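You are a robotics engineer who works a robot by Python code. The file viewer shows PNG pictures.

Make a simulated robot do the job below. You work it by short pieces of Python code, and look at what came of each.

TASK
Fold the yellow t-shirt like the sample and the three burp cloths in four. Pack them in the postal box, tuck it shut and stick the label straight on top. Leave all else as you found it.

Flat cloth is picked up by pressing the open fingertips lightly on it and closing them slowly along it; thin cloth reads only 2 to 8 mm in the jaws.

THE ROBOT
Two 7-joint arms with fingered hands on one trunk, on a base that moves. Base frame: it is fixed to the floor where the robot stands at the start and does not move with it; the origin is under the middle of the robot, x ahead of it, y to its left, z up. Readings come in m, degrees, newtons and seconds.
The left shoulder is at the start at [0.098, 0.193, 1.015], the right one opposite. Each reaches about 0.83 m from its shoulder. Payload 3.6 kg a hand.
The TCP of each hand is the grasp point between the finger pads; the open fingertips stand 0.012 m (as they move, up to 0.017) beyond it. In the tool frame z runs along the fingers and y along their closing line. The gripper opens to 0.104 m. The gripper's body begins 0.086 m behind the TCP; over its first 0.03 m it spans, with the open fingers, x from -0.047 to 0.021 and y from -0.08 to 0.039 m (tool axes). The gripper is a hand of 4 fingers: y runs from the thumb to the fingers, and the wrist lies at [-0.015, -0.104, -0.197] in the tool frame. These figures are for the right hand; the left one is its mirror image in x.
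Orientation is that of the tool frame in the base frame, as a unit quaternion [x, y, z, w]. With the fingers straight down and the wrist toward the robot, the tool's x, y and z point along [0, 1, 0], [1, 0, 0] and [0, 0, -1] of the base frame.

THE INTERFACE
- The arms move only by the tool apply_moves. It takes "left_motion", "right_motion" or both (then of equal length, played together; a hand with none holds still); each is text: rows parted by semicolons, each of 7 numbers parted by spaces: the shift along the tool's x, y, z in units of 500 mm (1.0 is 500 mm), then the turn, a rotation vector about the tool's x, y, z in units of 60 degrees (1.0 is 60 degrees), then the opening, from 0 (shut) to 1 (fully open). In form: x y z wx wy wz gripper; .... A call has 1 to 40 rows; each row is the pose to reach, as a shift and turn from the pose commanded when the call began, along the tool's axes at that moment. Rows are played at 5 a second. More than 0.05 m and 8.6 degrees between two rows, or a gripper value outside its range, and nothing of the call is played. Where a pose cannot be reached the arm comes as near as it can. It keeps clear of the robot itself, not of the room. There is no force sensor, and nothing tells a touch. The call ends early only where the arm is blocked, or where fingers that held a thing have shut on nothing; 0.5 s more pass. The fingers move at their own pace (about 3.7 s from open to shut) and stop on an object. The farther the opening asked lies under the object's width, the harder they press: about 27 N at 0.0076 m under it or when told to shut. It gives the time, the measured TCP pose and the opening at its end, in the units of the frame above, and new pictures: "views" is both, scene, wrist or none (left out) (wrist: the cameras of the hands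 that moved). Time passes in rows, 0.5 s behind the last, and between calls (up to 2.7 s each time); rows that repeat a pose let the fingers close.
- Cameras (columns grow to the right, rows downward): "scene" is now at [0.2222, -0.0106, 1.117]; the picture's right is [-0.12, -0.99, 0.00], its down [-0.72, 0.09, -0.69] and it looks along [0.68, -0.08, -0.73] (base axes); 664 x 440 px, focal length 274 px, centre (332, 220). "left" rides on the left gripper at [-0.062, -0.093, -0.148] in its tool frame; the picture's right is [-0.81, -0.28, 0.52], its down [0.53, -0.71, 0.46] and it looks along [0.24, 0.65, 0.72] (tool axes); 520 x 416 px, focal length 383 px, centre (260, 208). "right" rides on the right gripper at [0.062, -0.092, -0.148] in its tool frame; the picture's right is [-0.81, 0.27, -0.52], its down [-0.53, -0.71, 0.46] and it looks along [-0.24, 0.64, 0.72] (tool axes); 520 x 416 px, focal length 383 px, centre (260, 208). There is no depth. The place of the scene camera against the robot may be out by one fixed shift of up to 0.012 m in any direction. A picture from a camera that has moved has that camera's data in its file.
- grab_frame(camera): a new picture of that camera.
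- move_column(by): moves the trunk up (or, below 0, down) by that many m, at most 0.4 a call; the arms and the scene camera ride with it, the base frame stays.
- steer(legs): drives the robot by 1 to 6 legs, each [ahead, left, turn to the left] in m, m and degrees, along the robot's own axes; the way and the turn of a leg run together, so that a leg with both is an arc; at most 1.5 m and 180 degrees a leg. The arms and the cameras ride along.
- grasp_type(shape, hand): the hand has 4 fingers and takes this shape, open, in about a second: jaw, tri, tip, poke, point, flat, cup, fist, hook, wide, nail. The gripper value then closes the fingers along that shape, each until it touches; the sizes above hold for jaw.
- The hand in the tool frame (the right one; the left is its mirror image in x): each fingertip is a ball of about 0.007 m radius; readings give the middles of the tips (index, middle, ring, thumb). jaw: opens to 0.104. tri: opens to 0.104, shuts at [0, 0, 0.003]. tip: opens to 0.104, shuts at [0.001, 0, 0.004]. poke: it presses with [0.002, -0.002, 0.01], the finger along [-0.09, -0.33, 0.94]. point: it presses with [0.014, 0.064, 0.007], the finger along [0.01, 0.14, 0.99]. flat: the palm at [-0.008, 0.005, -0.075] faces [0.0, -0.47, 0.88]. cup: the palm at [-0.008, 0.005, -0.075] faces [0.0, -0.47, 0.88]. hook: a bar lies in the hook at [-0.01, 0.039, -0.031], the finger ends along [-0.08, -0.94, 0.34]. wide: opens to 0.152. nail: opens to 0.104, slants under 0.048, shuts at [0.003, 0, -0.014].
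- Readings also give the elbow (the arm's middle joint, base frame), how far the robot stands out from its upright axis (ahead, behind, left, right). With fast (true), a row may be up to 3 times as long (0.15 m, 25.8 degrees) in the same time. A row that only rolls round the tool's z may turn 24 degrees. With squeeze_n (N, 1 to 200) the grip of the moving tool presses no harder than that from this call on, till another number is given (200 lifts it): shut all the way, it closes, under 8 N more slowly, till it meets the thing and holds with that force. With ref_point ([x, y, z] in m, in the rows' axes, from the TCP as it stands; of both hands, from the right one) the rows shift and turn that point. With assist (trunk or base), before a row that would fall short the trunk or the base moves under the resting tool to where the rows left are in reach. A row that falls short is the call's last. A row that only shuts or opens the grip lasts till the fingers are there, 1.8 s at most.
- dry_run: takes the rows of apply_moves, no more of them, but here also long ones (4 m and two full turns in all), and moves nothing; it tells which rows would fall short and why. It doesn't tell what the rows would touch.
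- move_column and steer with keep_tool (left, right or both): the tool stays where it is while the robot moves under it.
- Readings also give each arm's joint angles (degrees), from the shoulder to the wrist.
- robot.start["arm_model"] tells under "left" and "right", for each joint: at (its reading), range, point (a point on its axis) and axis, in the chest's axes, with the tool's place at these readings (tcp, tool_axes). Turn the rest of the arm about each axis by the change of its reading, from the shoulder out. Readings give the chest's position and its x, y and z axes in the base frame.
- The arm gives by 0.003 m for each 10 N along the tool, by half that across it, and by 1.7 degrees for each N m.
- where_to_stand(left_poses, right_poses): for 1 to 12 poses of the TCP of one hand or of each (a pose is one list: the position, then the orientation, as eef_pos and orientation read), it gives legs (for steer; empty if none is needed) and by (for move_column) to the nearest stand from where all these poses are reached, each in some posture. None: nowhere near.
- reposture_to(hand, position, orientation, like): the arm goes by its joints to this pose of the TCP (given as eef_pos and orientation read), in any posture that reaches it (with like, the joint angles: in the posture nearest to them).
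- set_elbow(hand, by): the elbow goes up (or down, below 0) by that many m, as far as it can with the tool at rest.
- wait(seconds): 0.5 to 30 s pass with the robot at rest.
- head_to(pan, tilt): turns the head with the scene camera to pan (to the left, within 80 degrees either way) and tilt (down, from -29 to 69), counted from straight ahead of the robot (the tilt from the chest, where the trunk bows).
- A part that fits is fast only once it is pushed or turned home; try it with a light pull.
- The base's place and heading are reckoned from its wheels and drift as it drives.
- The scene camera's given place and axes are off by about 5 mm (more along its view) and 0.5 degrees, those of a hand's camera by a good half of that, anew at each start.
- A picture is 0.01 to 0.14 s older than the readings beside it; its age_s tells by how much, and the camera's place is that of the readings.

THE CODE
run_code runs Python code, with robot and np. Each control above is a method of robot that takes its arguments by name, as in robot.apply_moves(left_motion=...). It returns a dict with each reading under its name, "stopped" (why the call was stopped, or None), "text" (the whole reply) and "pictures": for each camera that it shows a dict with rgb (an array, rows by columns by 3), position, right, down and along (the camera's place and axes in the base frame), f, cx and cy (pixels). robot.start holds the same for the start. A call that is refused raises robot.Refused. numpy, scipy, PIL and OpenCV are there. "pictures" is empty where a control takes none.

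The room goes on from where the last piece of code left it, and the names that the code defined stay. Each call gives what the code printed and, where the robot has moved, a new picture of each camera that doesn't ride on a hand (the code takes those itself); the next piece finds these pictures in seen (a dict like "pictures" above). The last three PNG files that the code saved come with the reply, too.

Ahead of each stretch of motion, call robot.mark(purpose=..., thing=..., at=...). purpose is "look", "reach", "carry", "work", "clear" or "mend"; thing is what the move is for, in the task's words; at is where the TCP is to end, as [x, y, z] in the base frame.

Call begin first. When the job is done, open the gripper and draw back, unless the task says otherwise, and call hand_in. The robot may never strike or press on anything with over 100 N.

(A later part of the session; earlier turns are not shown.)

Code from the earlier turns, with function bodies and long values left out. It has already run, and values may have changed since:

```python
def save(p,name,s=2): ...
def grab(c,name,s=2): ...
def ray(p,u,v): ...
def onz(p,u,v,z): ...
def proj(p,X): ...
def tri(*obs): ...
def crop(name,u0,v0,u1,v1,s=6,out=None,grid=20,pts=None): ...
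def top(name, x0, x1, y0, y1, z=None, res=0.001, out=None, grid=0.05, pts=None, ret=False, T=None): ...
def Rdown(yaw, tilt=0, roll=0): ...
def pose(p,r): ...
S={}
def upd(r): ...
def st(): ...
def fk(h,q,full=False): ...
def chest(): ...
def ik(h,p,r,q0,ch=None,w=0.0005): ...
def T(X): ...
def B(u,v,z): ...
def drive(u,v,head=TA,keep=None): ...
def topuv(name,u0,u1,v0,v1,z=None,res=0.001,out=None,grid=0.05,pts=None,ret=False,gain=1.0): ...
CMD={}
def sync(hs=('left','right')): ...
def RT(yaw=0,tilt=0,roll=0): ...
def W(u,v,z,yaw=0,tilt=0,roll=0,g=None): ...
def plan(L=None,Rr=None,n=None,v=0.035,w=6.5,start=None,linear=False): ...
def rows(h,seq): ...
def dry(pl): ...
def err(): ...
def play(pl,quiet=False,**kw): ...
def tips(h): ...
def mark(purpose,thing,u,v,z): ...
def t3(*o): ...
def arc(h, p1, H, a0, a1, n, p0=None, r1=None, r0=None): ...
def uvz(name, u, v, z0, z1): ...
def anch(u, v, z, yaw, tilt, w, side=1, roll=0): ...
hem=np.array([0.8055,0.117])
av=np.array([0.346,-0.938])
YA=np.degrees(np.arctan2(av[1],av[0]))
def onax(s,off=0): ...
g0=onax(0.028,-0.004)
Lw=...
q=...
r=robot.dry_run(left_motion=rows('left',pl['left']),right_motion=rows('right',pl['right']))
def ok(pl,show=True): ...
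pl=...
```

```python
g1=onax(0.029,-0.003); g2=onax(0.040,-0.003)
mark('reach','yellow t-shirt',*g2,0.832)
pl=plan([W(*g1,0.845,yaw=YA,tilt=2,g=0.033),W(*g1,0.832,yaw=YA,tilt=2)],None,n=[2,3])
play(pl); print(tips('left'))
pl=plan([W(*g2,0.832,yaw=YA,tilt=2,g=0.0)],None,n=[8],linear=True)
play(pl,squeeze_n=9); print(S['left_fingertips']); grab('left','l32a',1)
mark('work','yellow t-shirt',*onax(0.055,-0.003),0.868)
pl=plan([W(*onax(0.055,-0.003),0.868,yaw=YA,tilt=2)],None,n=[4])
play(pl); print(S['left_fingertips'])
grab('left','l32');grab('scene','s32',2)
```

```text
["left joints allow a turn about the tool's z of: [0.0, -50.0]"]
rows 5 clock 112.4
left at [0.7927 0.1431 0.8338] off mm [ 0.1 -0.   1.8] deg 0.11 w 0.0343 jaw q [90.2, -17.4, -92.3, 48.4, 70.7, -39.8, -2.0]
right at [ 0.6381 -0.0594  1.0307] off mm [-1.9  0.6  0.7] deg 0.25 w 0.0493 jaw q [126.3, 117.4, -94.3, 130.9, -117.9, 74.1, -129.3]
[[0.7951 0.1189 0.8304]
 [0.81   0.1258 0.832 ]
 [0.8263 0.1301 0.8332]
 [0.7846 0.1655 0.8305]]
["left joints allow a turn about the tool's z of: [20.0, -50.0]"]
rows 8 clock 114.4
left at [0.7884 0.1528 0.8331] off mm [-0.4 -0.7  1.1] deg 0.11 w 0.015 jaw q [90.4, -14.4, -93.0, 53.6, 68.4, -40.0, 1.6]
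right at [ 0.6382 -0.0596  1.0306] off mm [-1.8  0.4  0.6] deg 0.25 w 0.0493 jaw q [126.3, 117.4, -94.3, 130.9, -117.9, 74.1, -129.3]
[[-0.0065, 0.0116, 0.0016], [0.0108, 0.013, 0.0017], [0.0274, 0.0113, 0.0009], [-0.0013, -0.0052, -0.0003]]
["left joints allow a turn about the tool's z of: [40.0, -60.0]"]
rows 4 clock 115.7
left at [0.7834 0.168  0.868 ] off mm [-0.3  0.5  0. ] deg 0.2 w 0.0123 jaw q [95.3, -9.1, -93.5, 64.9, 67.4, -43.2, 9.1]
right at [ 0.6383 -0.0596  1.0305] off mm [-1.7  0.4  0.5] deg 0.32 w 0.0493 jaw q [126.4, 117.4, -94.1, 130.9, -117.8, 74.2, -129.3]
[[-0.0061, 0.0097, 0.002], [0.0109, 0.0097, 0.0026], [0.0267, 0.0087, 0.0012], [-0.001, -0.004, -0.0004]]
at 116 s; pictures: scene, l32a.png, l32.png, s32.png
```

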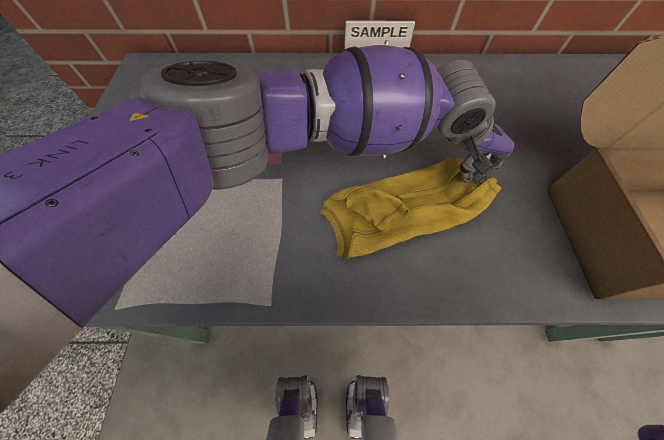

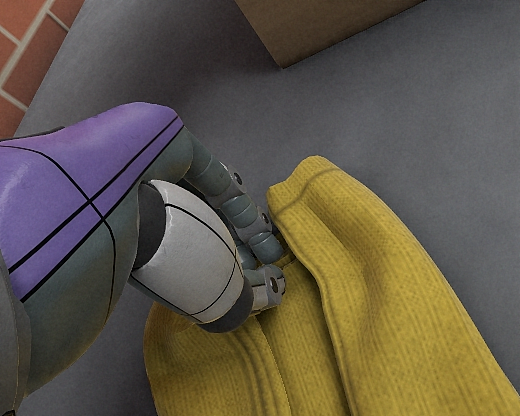

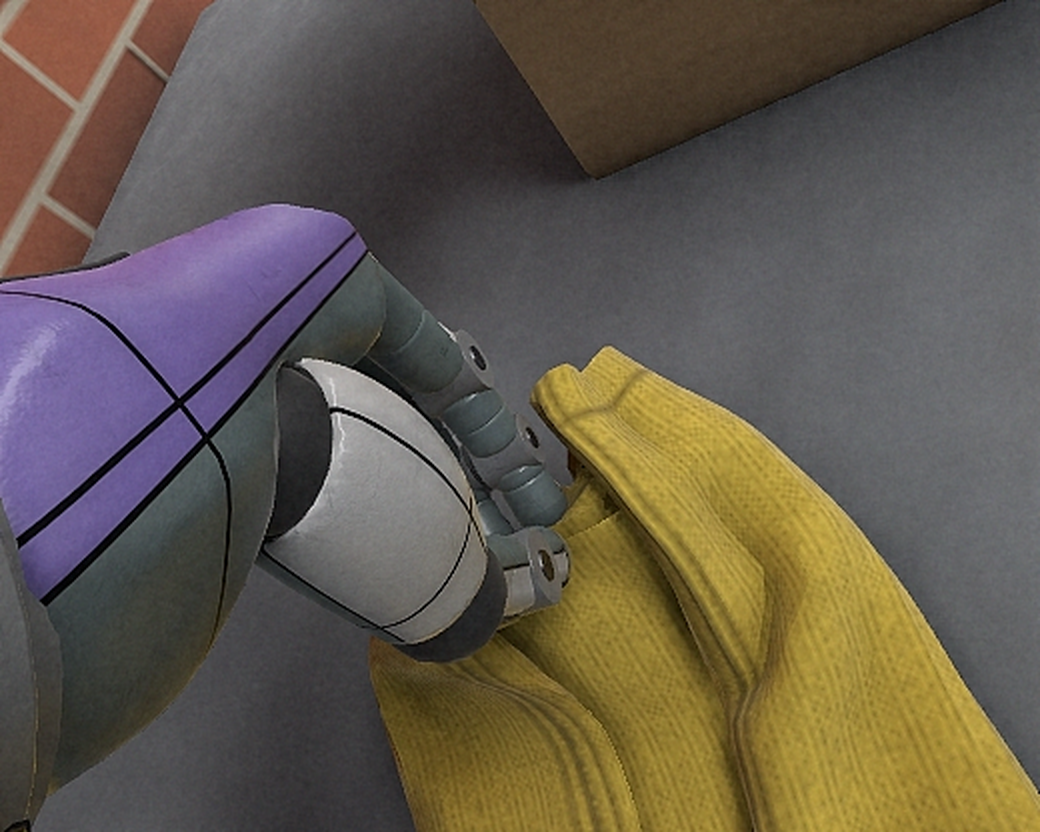

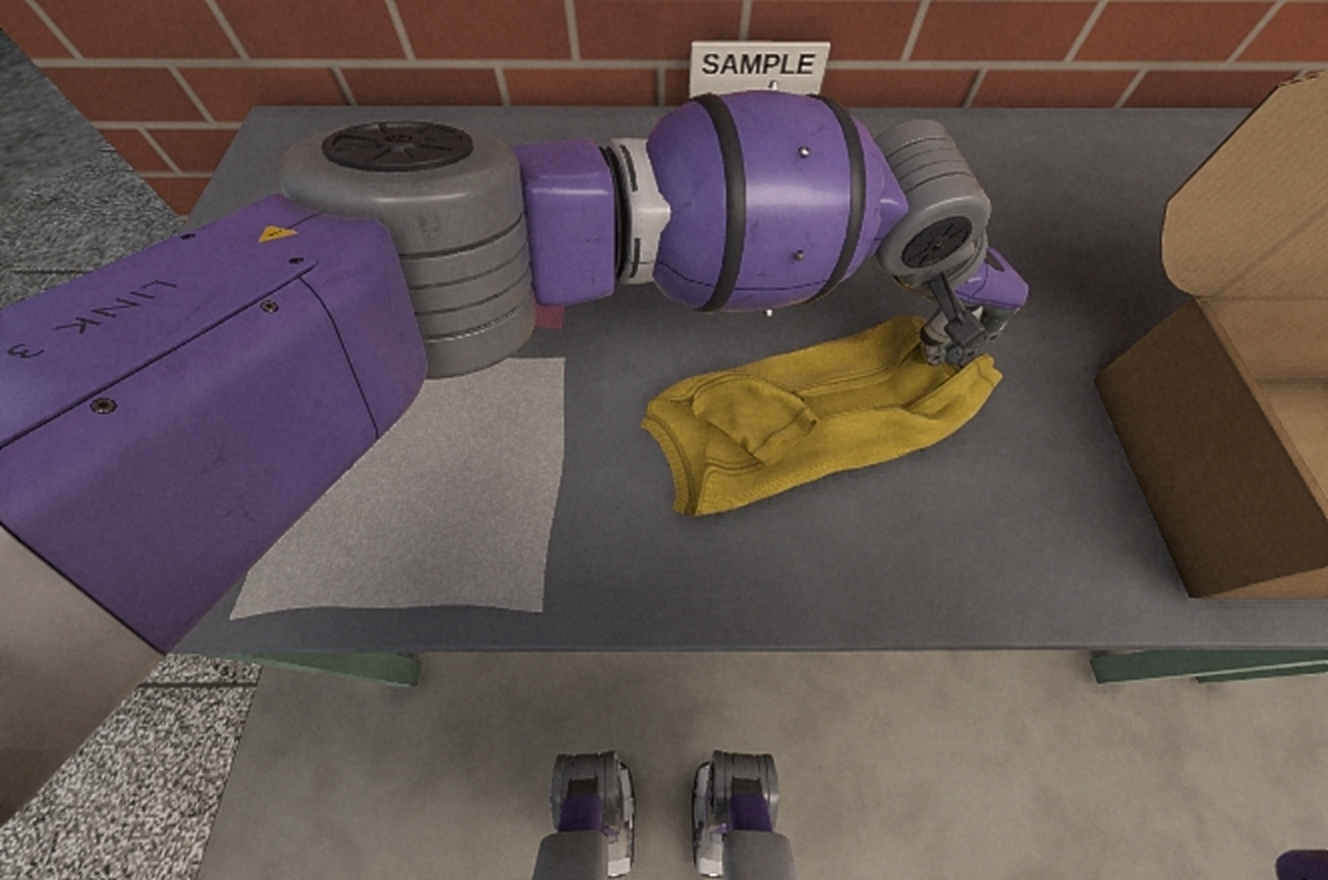

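```python
mark('work','yellow t-shirt',*onax(0.21,-0.003),0.937)
pl=plan([W(*onax(0.10,-0.003),0.922,yaw=YA,tilt=12),W(*onax(0.155,-0.002),0.944,yaw=YA,tilt=24),W(*onax(0.21,-0.001),0.937,yaw=YA,tilt=32)],None,n=[4,4,4])
if ok(pl): play(pl)
grab('left','l33');grab('scene','s33',2);grab('right','r33',1)
```

```text
STOPPED stopped in row 12 (left hand): the held thing left the tool; the commanded pose is now the measured one
clock: 119.0
left_eef_pos: [0.6858, 0.4045, 0.9371]
left_orientation: [0.934, 0.228, 0.065, 0.268]
left_width: 0.0
left_shape: jaw
left_fingertips: [[-0.0062, 0.0059, 0.0043], [0.0108, 0.004, 0.0029], [0.0267, 0.0039, 0.0007], [0.0006, -0.0054, 0.0024]]
left_joint angles: [80.1, 35.1, -83.3, 116.5, 35.5, -23.4, 25.7]
left_elbow: [0.5, 0.85, 1.062]
right_eef_pos: [0.6407, 0.022, 1.0306]
right_orientation: [0.857, 0.516, 0.001, -0.001]
right_width: 0.0493
right_shape: jaw
right_fingertips: [[0.0056, 0.0317, 0.0036], [-0.0107, 0.0319, 0.0034], [-0.027, 0.032, 0.0006], [-0.0008, -0.0318, 0.003]]
r
rows 12 clock 119.0
left at [0.7316 0.3141 0.9371] off mm [0. 0. 0.] deg 0.0 w 0.0 jaw q [80.1, 35.1, -83.3, 116.5, 35.5, -23.4, 25.7]
right at [ 0.6383 -0.0596  1.0306] off mm [-1.7  0.4  0.6] deg 0.25 w 0.0493 jaw q [126.3, 117.4, -94.3, 130.9, -117.9, 74.1, -129.3]
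at 119 s; pictures: scene, l33.png, s33.png, r33.png
```

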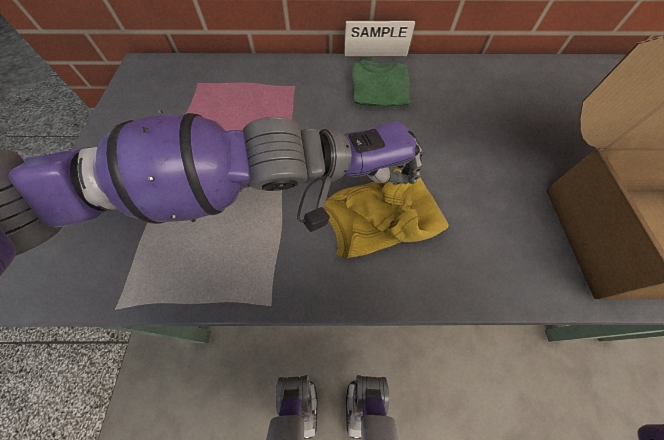

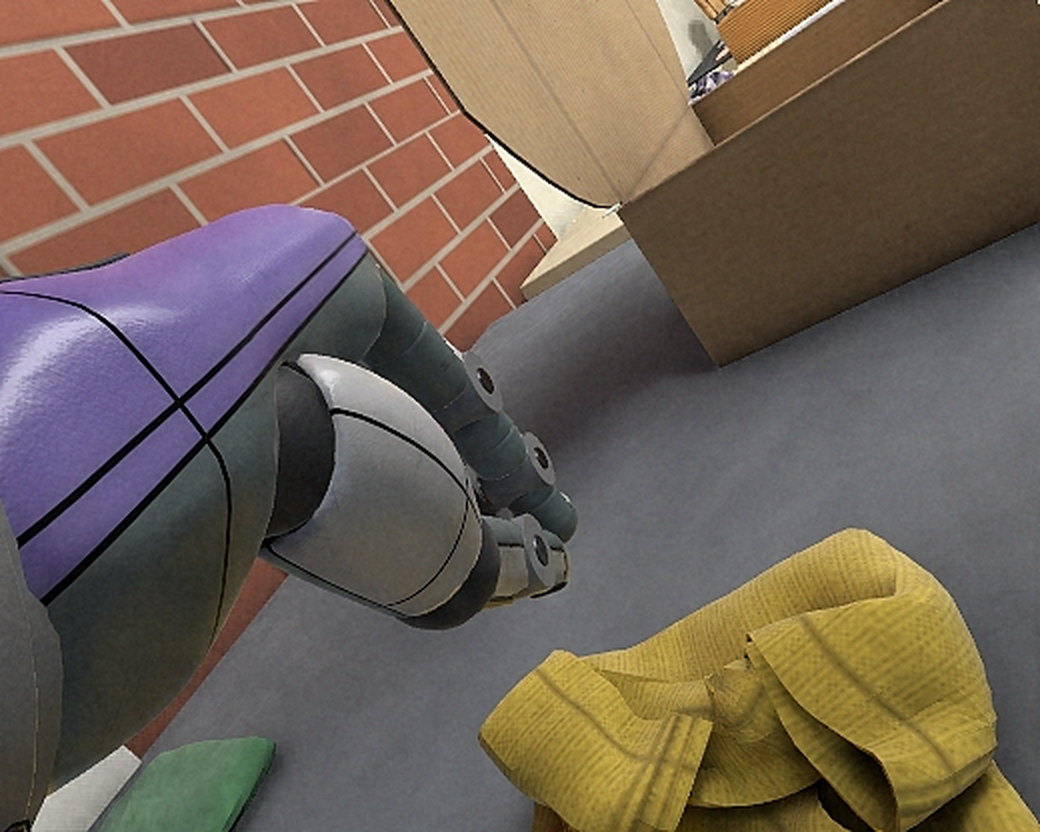

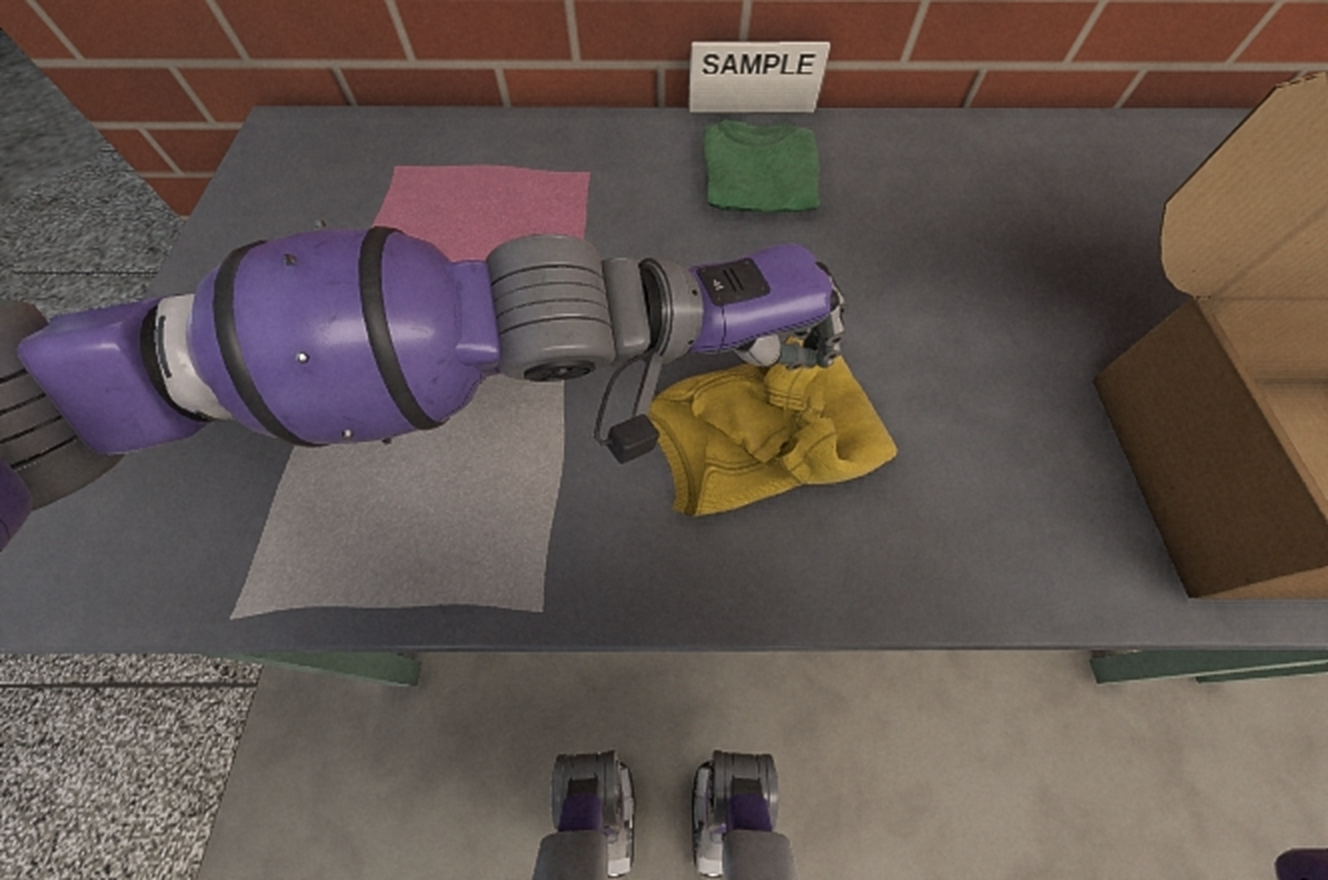

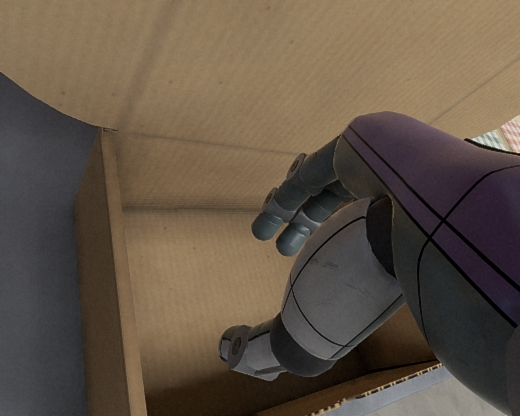

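```python
topuv('s33',0.60,0.86,0.18,0.48,z=0.845,res=0.0003,grid=0.02,gain=1.3)
topuv('l33',0.60,0.86,0.18,0.48,z=0.845,res=0.0003,grid=0.02,gain=1.3)
crop('s33',350,170,460,260,10,grid=10)
```

```text
at 119 s; pictures: s33_t.png, l33_t.png, s33_c.png
```

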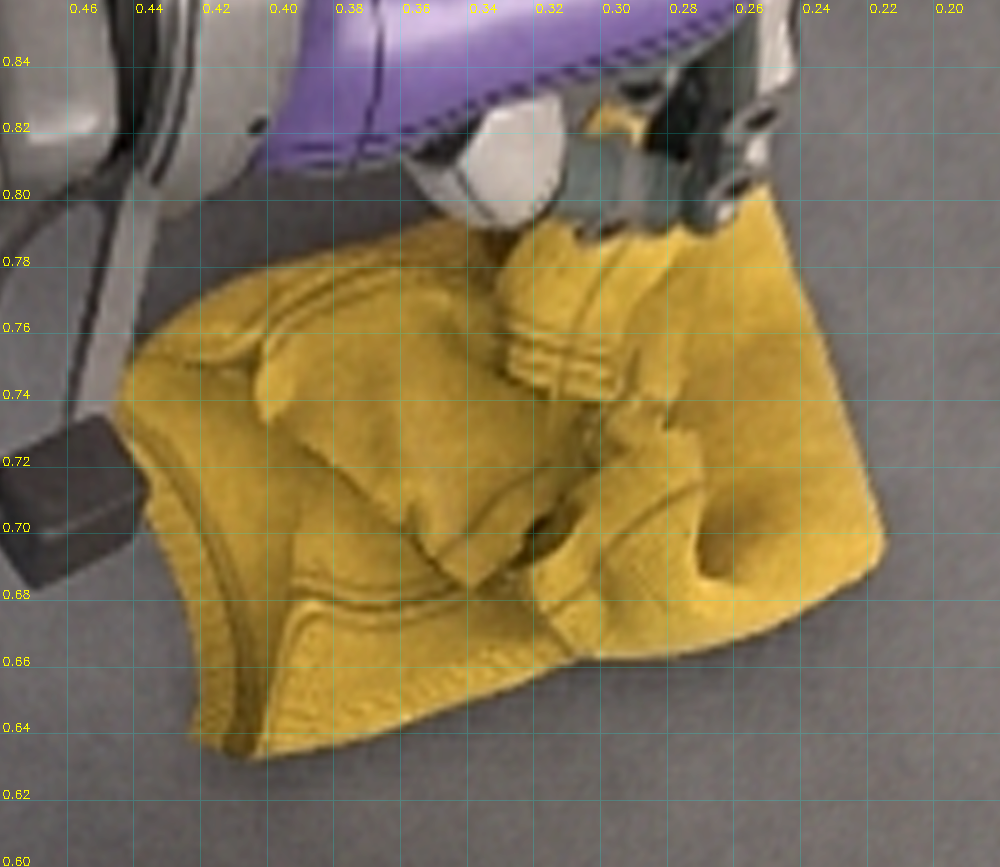

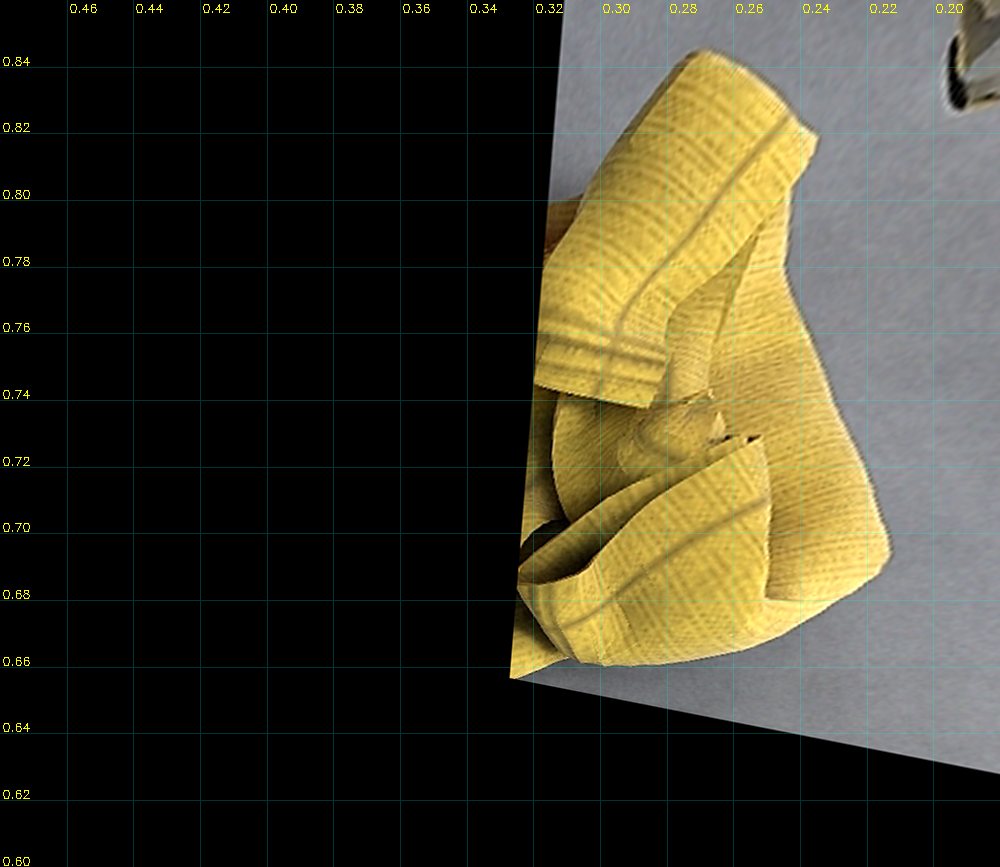

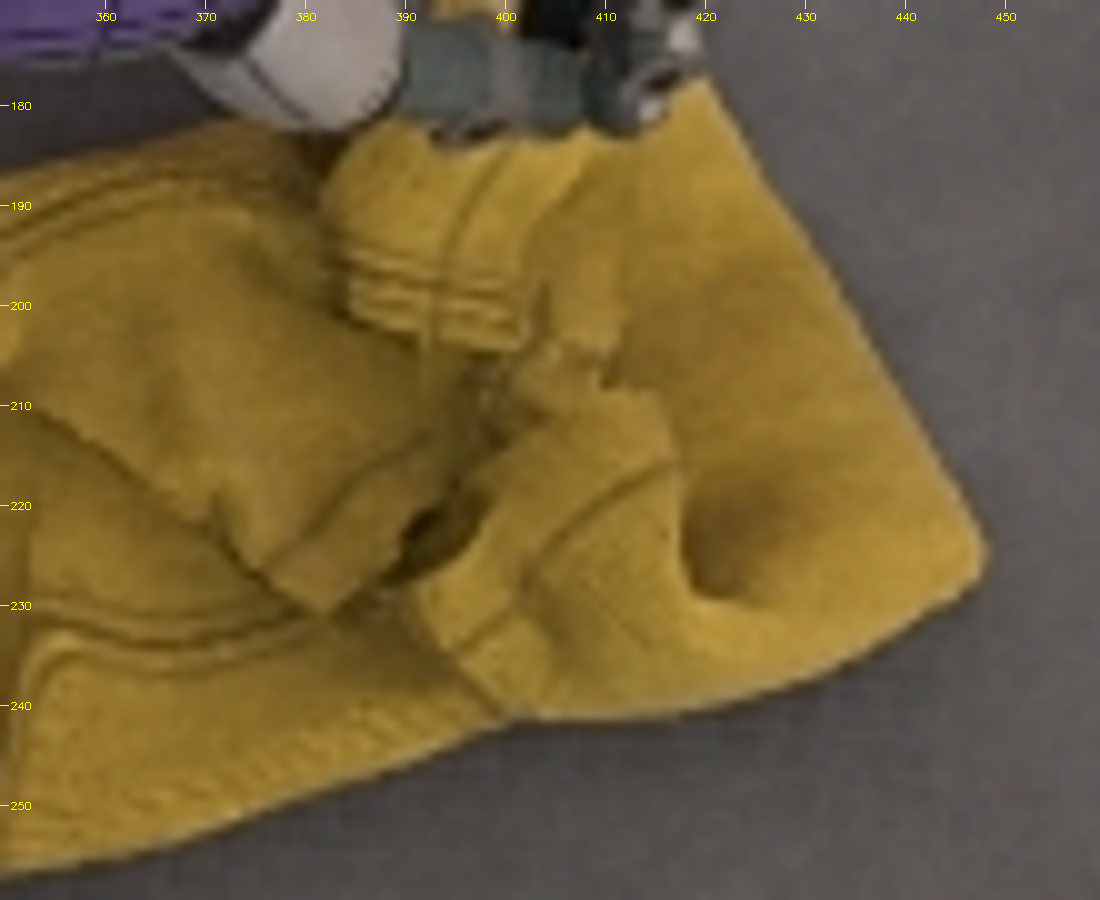

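```python
mark('mend','yellow t-shirt',0.775,0.43,0.93)
pl=plan([W(0.775,0.43,0.93,yaw=-60,tilt=8,g=0.035)],None,n=[7])
if ok(pl): play(pl)
grab('left','l34');grab('scene','s34',0)
crop('s34',350,150,460,260,9,grid=10)
topuv('l34',0.62,0.88,0.18,0.42,z=0.85,res=0.0003,grid=0.02,gain=1.2)
```

```text
["left joints allow a turn about the tool's z of: [190.0, -140.0]"]
rows 7 clock 121.1
left at [0.7745 0.431  0.9299] off mm [-0.5  1.  -0.1] deg 0.21 w 0.0355 jaw q [98.7, 43.5, -90.9, 116.0, 60.6, -41.3, 20.5]
right at [ 0.6382 -0.0594  1.0305] off mm [-1.8  0.6  0.5] deg 0.32 w 0.0493 jaw q [126.3, 117.4, -94.2, 130.9, -117.9, 74.1, -129.3]
at 121 s; pictures: scene, l34.png, s34_c.png, l34_t.png
```

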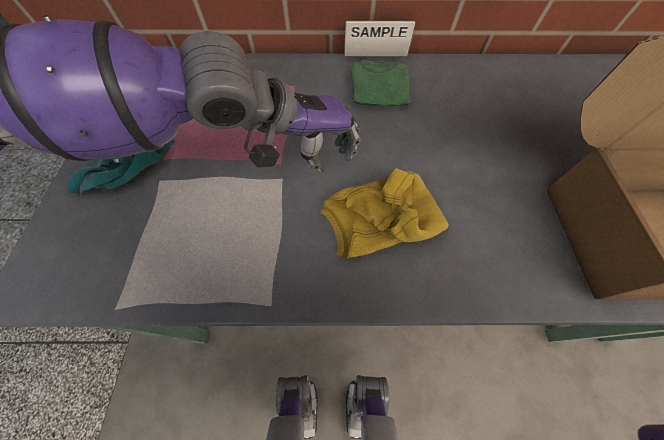

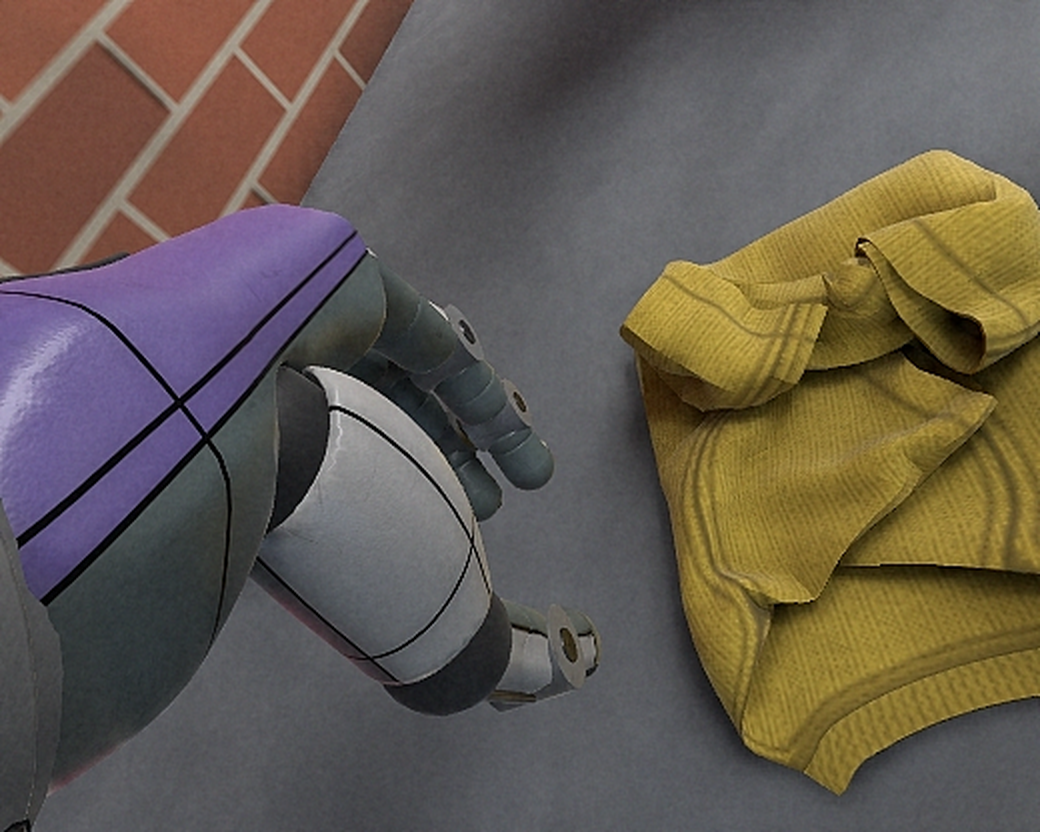

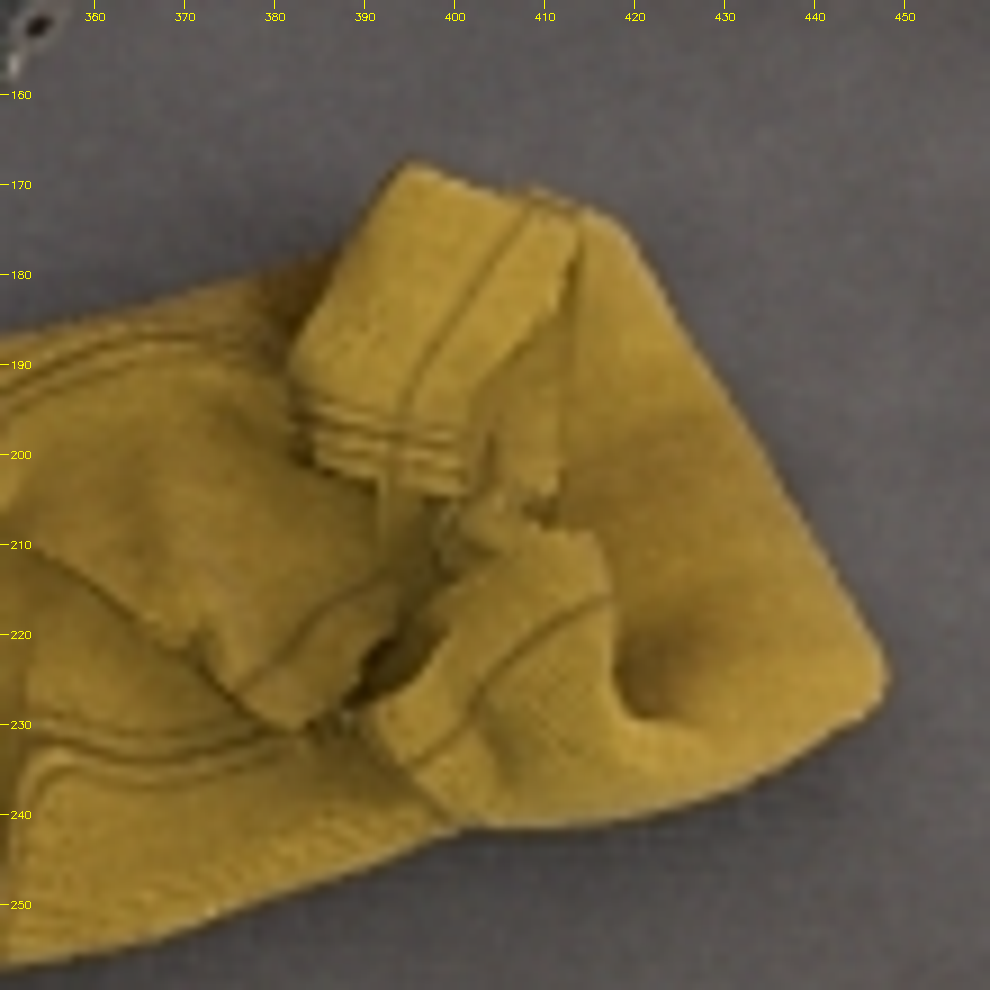

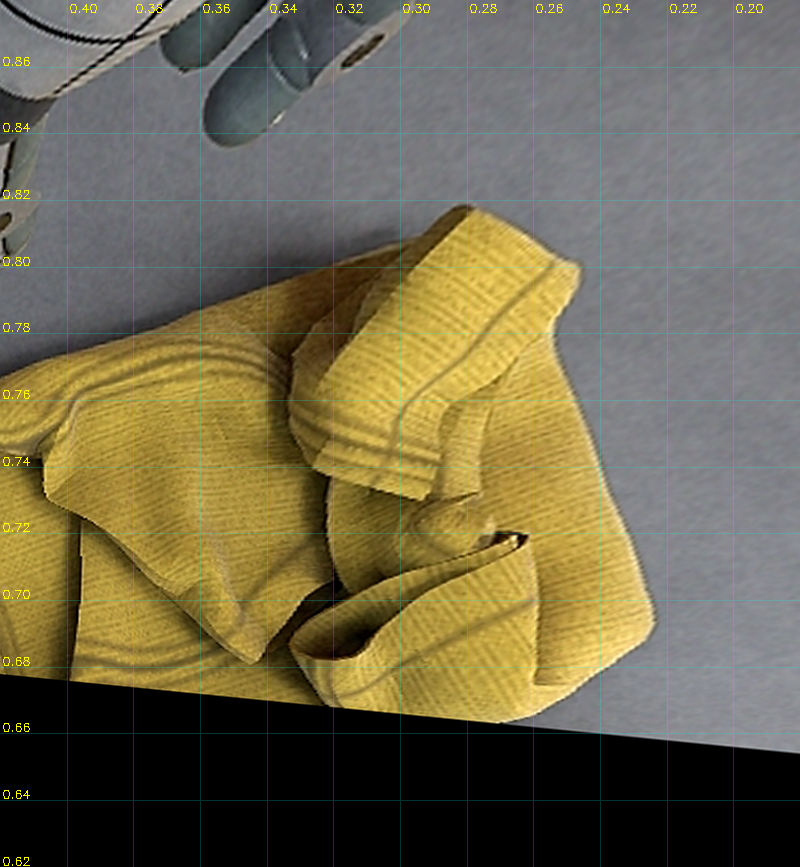

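```python
print('far corner',t3(('l34',336,131),('s34',414,173),('l33',280,325.5)))
print('near fold',t3(('l34',431,119),('s34',416,209.5),('l33',375,317.5)))
print('far seam',t3(('l34',413,152.5),('s34',402,205),('l33',356,360)))
print('near seam',t3(('l34',490,185),('s34',391,228.5),('l33',448.5,410)))
print('far bend',t3(('l34',311,166),('s34',395.5,168),('l33',240,367.5)))
print('centre',t3(('l34',414,137),('l33',354,339),('s34',410,205)))
print('main fold near',t3(('l34',468,75),('l33',426,264),('s34',448,224)))
print('sleeve tip',t3(('l34',497,199),('s34',381.5,231)))
print('sleeve sh',t3(('l34',405,301),('s34',351,211)))
crop('l34',300,60,520,230,5)
```

```text
far corner (array([0.7851, 0.2734, 0.8758]), [0.0025, 0.0062, 0.0044])
near fold (array([0.7146, 0.2791, 0.8677]), [0.0016, 0.0018, 0.0015])
far seam (array([0.7277, 0.3012, 0.8616]), [0.0016, 0.0019, 0.0018])
near seam (array([0.6865, 0.3237, 0.8443]), [0.0037, 0.0032, 0.0023])
far bend (array([0.7989, 0.3083, 0.8791]), [0.0025, 0.0028, 0.0024])
centre (array([0.7279, 0.2874, 0.8631]), [0.0022, 0.0012, 0.0011])
main fold near (array([0.6931, 0.219 , 0.8486]), [0.0024, 0.002, 0.0033])
sleeve tip (array([0.6823, 0.3415, 0.8482]), [0.0007, 0.0007])
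sleeve sh (array([0.7432, 0.3925, 0.8162]), [0.0002, 0.0002])
at 121 s; pictures: l34_c.png
```

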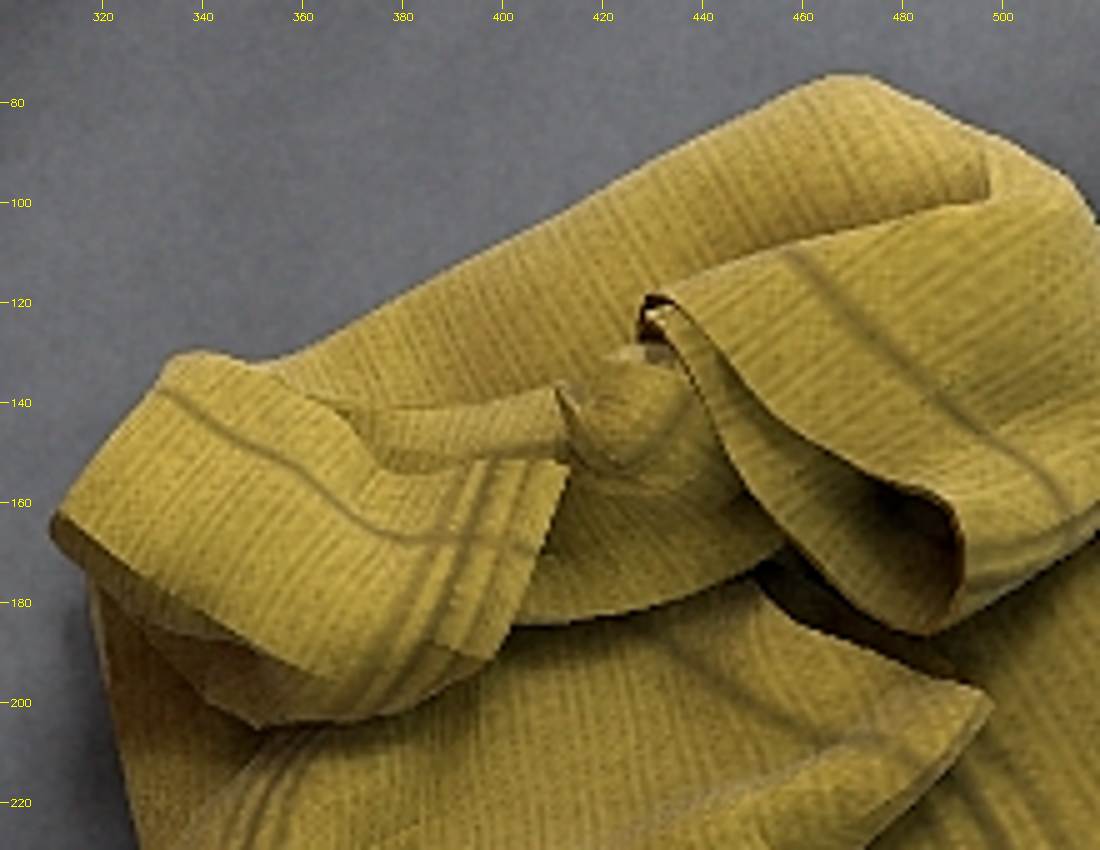

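```python
mark('mend','yellow t-shirt',0.741,0.300,0.857)
pl=plan([W(0.748,0.315,0.92,yaw=-70,tilt=2,g=0.07),anch(0.727,0.343,0.885,-72,0,0.076,-1),anch(0.727,0.343,0.8565,-72,0,0.076,-1)],None,n=[6,3,3])
if ok(pl): play(pl)
print(tips('left'))
grab('left','l35');grab('scene','s35',0)
crop('s35',340,150,460,260,8,grid=10)
```

```text
["left joints allow a turn about the tool's z of: [100.0, -150.0]"]
rows 12 clock 123.8
left at [0.7411 0.2994 0.8561] off mm [ 0.1 -0.4 -0.4] deg 0.12 w 0.0744 jaw q [95.6, 15.9, -97.0, 97.2, 60.2, -44.8, 16.9]
right at [ 0.6383 -0.0596  1.0308] off mm [-1.7  0.4  0.8] deg 0.25 w 0.0493 jaw q [126.3, 117.4, -94.2, 130.9, -117.8, 74.1, -129.3]
[[0.7487 0.2552 0.8523]
 [0.766  0.2603 0.8518]
 [0.7805 0.2636 0.8564]
 [0.7272 0.3434 0.8531]]
at 124 s; pictures: scene, l35.png, s35_c.png
```

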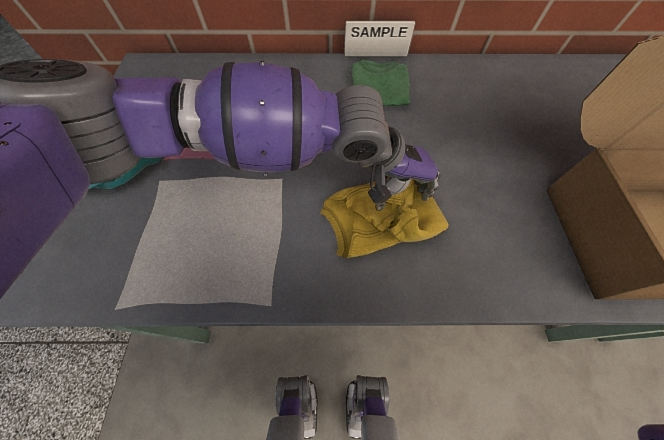

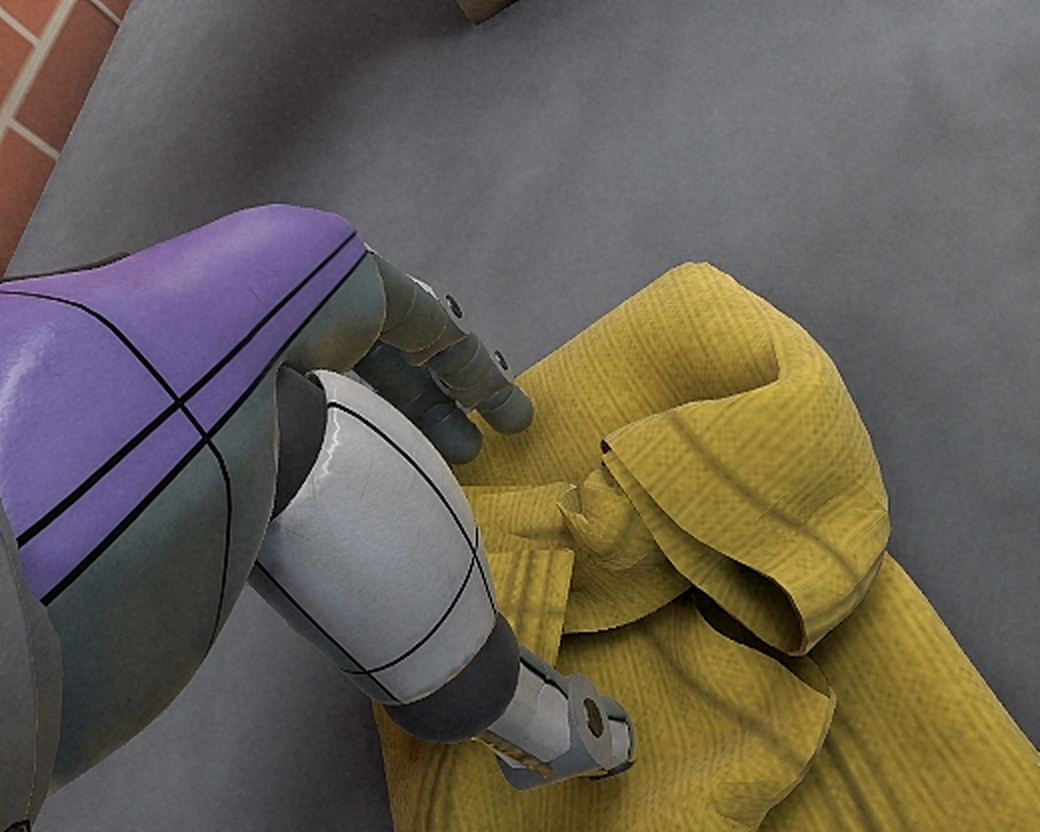

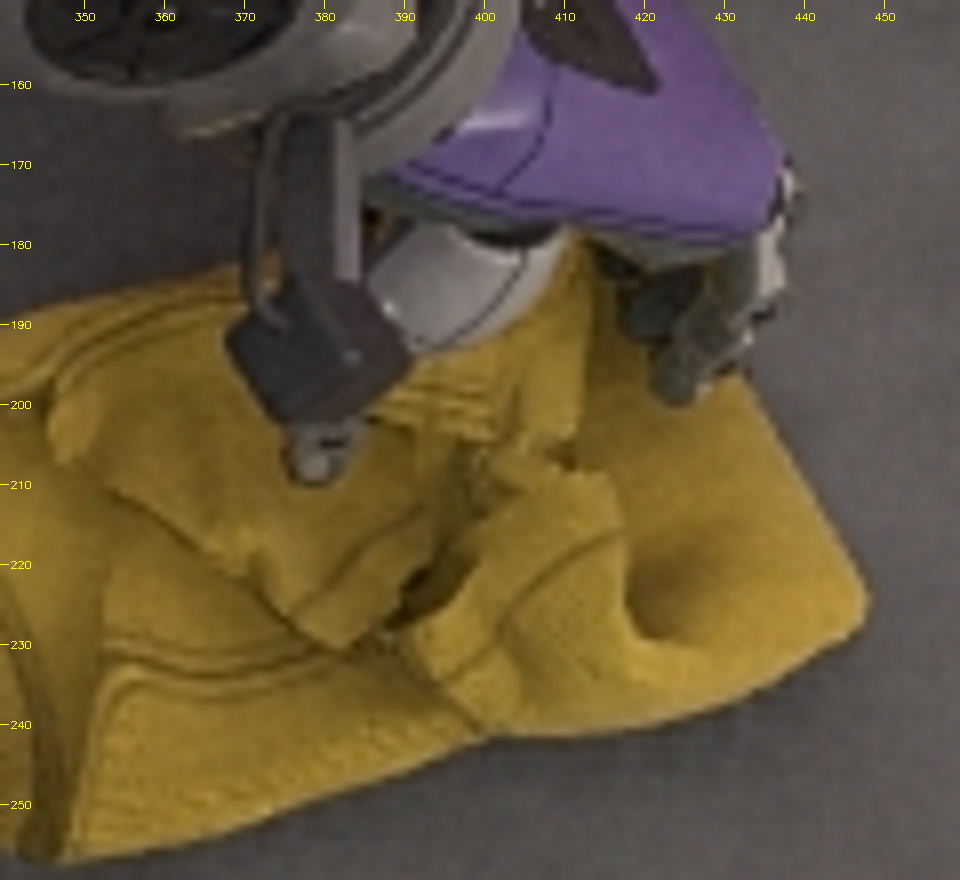

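```python
mark('mend','yellow t-shirt',0.729,0.332,0.857)
pl=plan([anch(0.726,0.340,0.8565,-72,0,0.0,-1)],None,n=[16],linear=True)
play(pl,squeeze_n=13); print(S['left_fingertips']); grab('left','l36a',2)
mark('work','yellow t-shirt',0.728,0.325,0.895)
pl=plan([W(0.728,0.328,0.895,yaw=-72)],None,n=[5])
play(pl); print(S['left_fingertips'])
grab('left','l36');grab('scene','s36',0)
crop('s36',310,150,460,270,7,grid=10)
```

```text
["left joints allow a turn about the tool's z of: [170.0, -160.0]"]
rows 16 clock 127.5
left at [0.7283 0.3331 0.8564] off mm [ 0.   0.2 -0.1] deg 0.23 w 0.0 jaw q [95.0, 22.4, -97.1, 104.3, 58.2, -45.1, 17.8]
right at [ 0.6383 -0.0596  1.0305] off mm [-1.7  0.4  0.5] deg 0.25 w 0.0493 jaw q [126.3, 117.4, -94.2, 130.9, -117.9, 74.1, -129.3]
[[-0.0068, 0.0037, 0.0044], [0.0111, 0.0042, 0.0049], [0.027, 0.003, -0.0002], [-0.0001, -0.0125, 0.0041]]
["left joints allow a turn about the tool's z of: [170.0, -160.0]"]
rows 5 clock 129.2
left at [0.7283 0.328  0.895 ] off mm [0.3 0.  0. ] deg 0.16 w 0.0 jaw q [99.3, 22.2, -95.4, 107.1, 61.9, -48.3, 19.3]
right at [ 0.6383 -0.0596  1.0302] off mm [-1.7  0.4  0.2] deg 0.32 w 0.0493 jaw q [126.3, 117.4, -94.3, 130.9, -117.9, 74.1, -129.3]
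[[-0.0038, 0.0002, 0.0027], [0.0116, 0.0035, 0.0051], [0.0274, 0.0002, -0.0003], [0.001, -0.0066, 0.0028]]
at 130 s; pictures: scene, l36a.png, l36.png, s36_c.png
```

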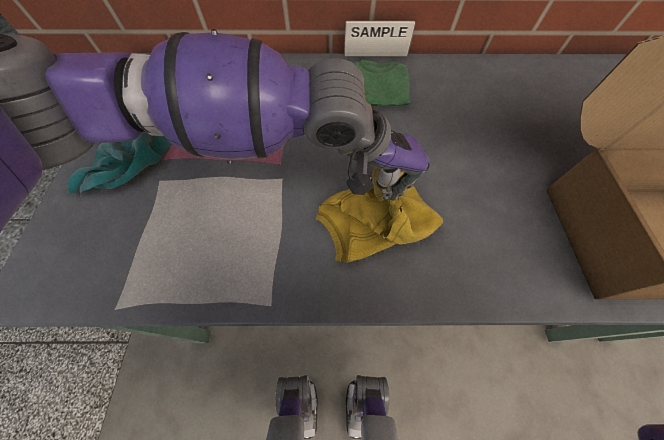

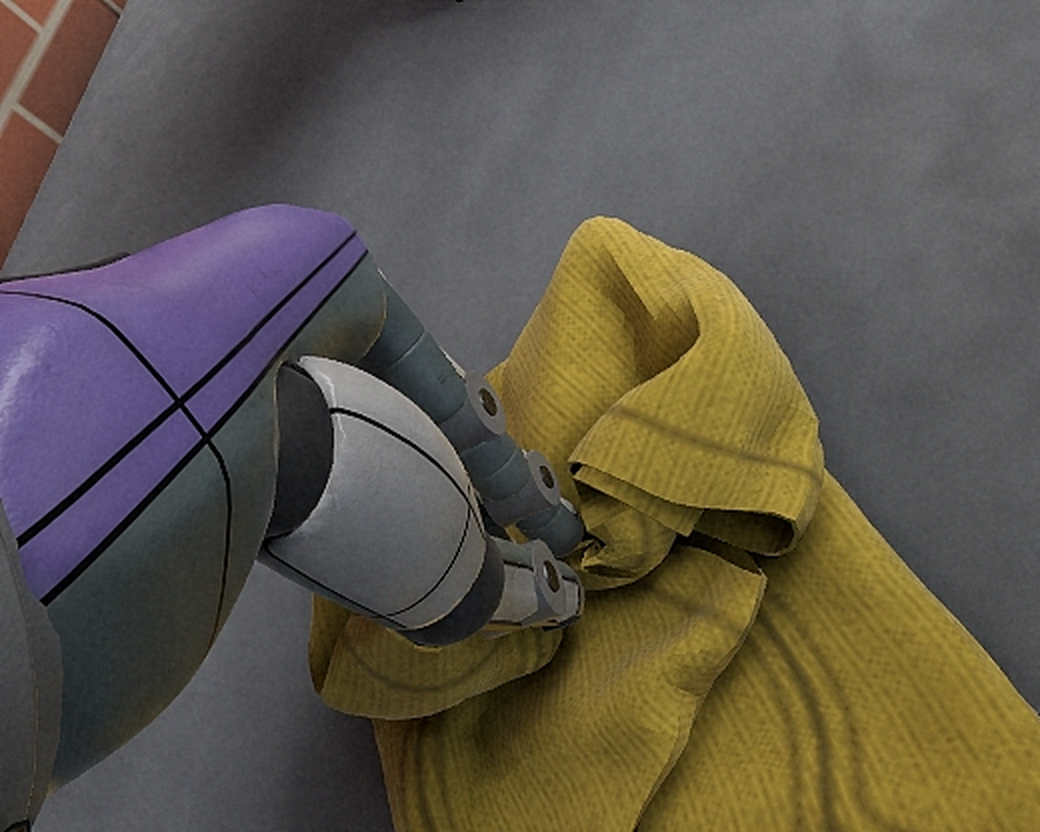

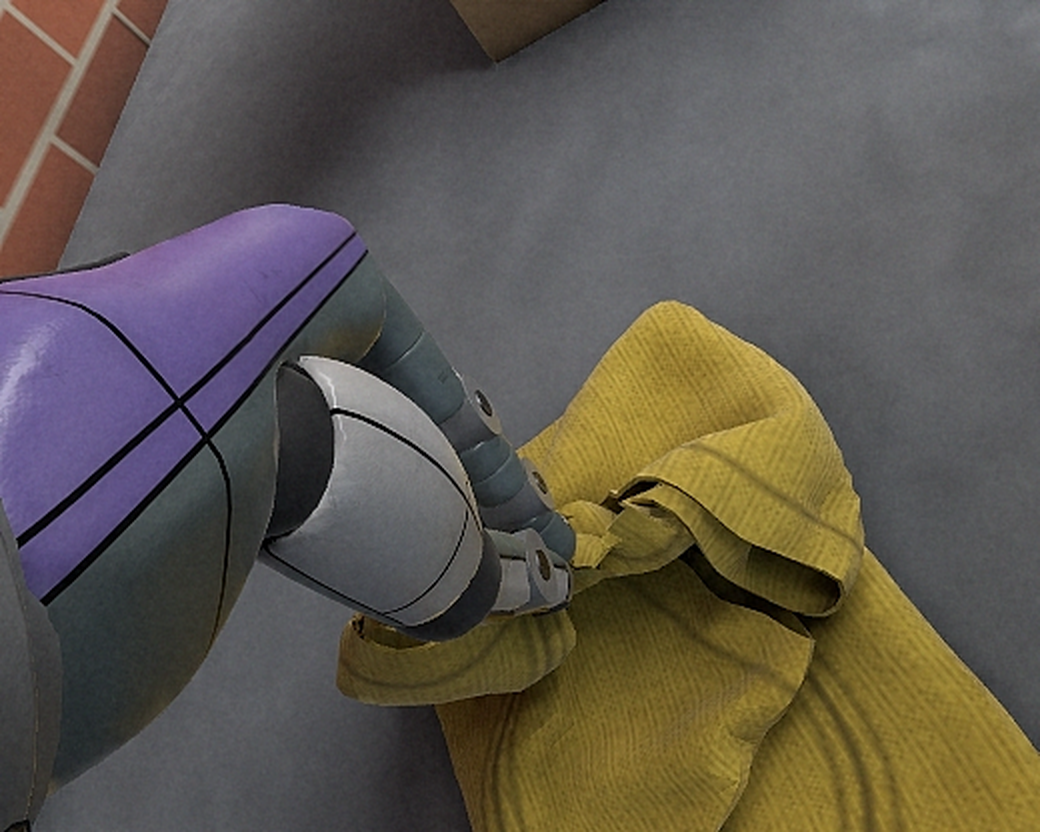

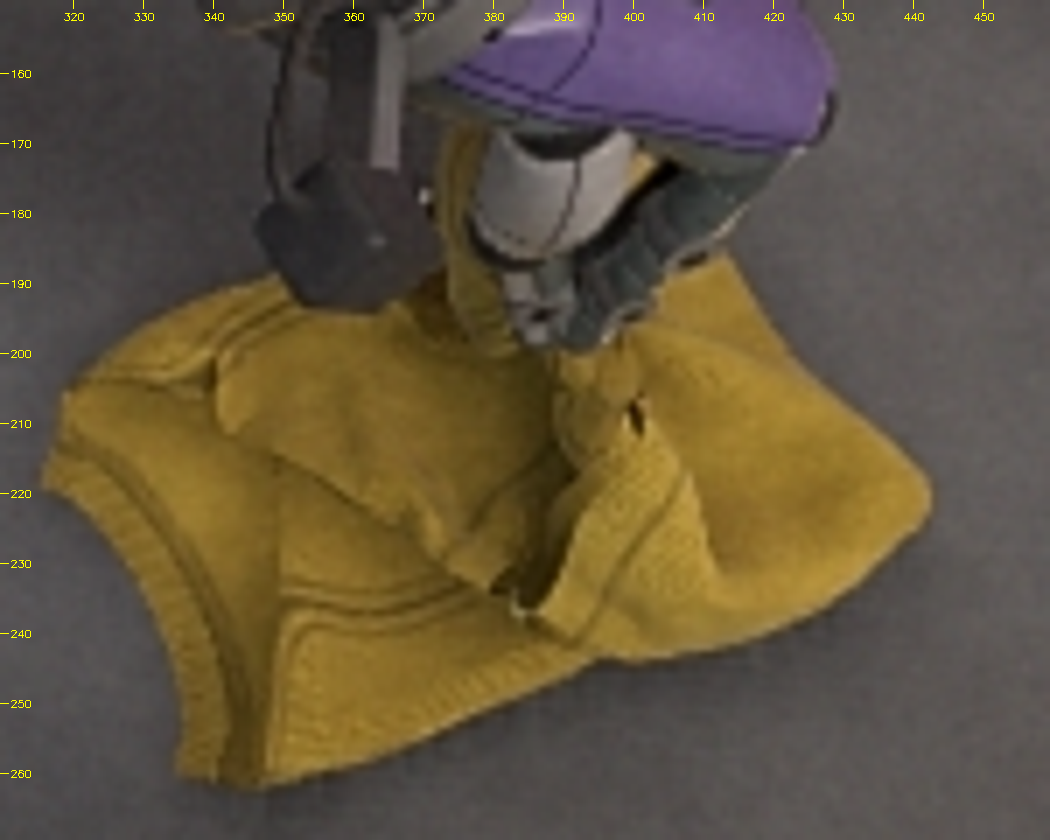

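```python
mark('work','yellow t-shirt',0.738,0.275,0.965)
pl=plan([W(0.738,0.275,0.965,yaw=-70)],None,n=[8])
play(pl); print(S['left_fingertips'])
grab('left','l37');grab('scene','s37',0)
crop('s37',310,130,480,280,6,grid=10)
```

```text
["left joints allow a turn about the tool's z of: [110.0, -130.0]"]
rows 8 clock 132.4
left at [0.7372 0.2752 0.9644] off mm [-0.8  0.2 -0.6] deg 0.26 w 0.0 jaw q [105.4, 12.9, -89.5, 102.1, 67.7, -55.9, 23.3]
right at [ 0.6384 -0.0595  1.0305] off mm [-1.6  0.5  0.5] deg 0.25 w 0.0493 jaw q [126.3, 117.4, -94.2, 130.9, -117.9, 74.1, -129.3]
[[-0.0038, 0.0002, 0.0027], [0.0116, 0.0035, 0.0051], [0.0274, 0.0002, -0.0003], [0.001, -0.0066, 0.0028]]
at 133 s; pictures: scene, l37.png, s37_c.png
```

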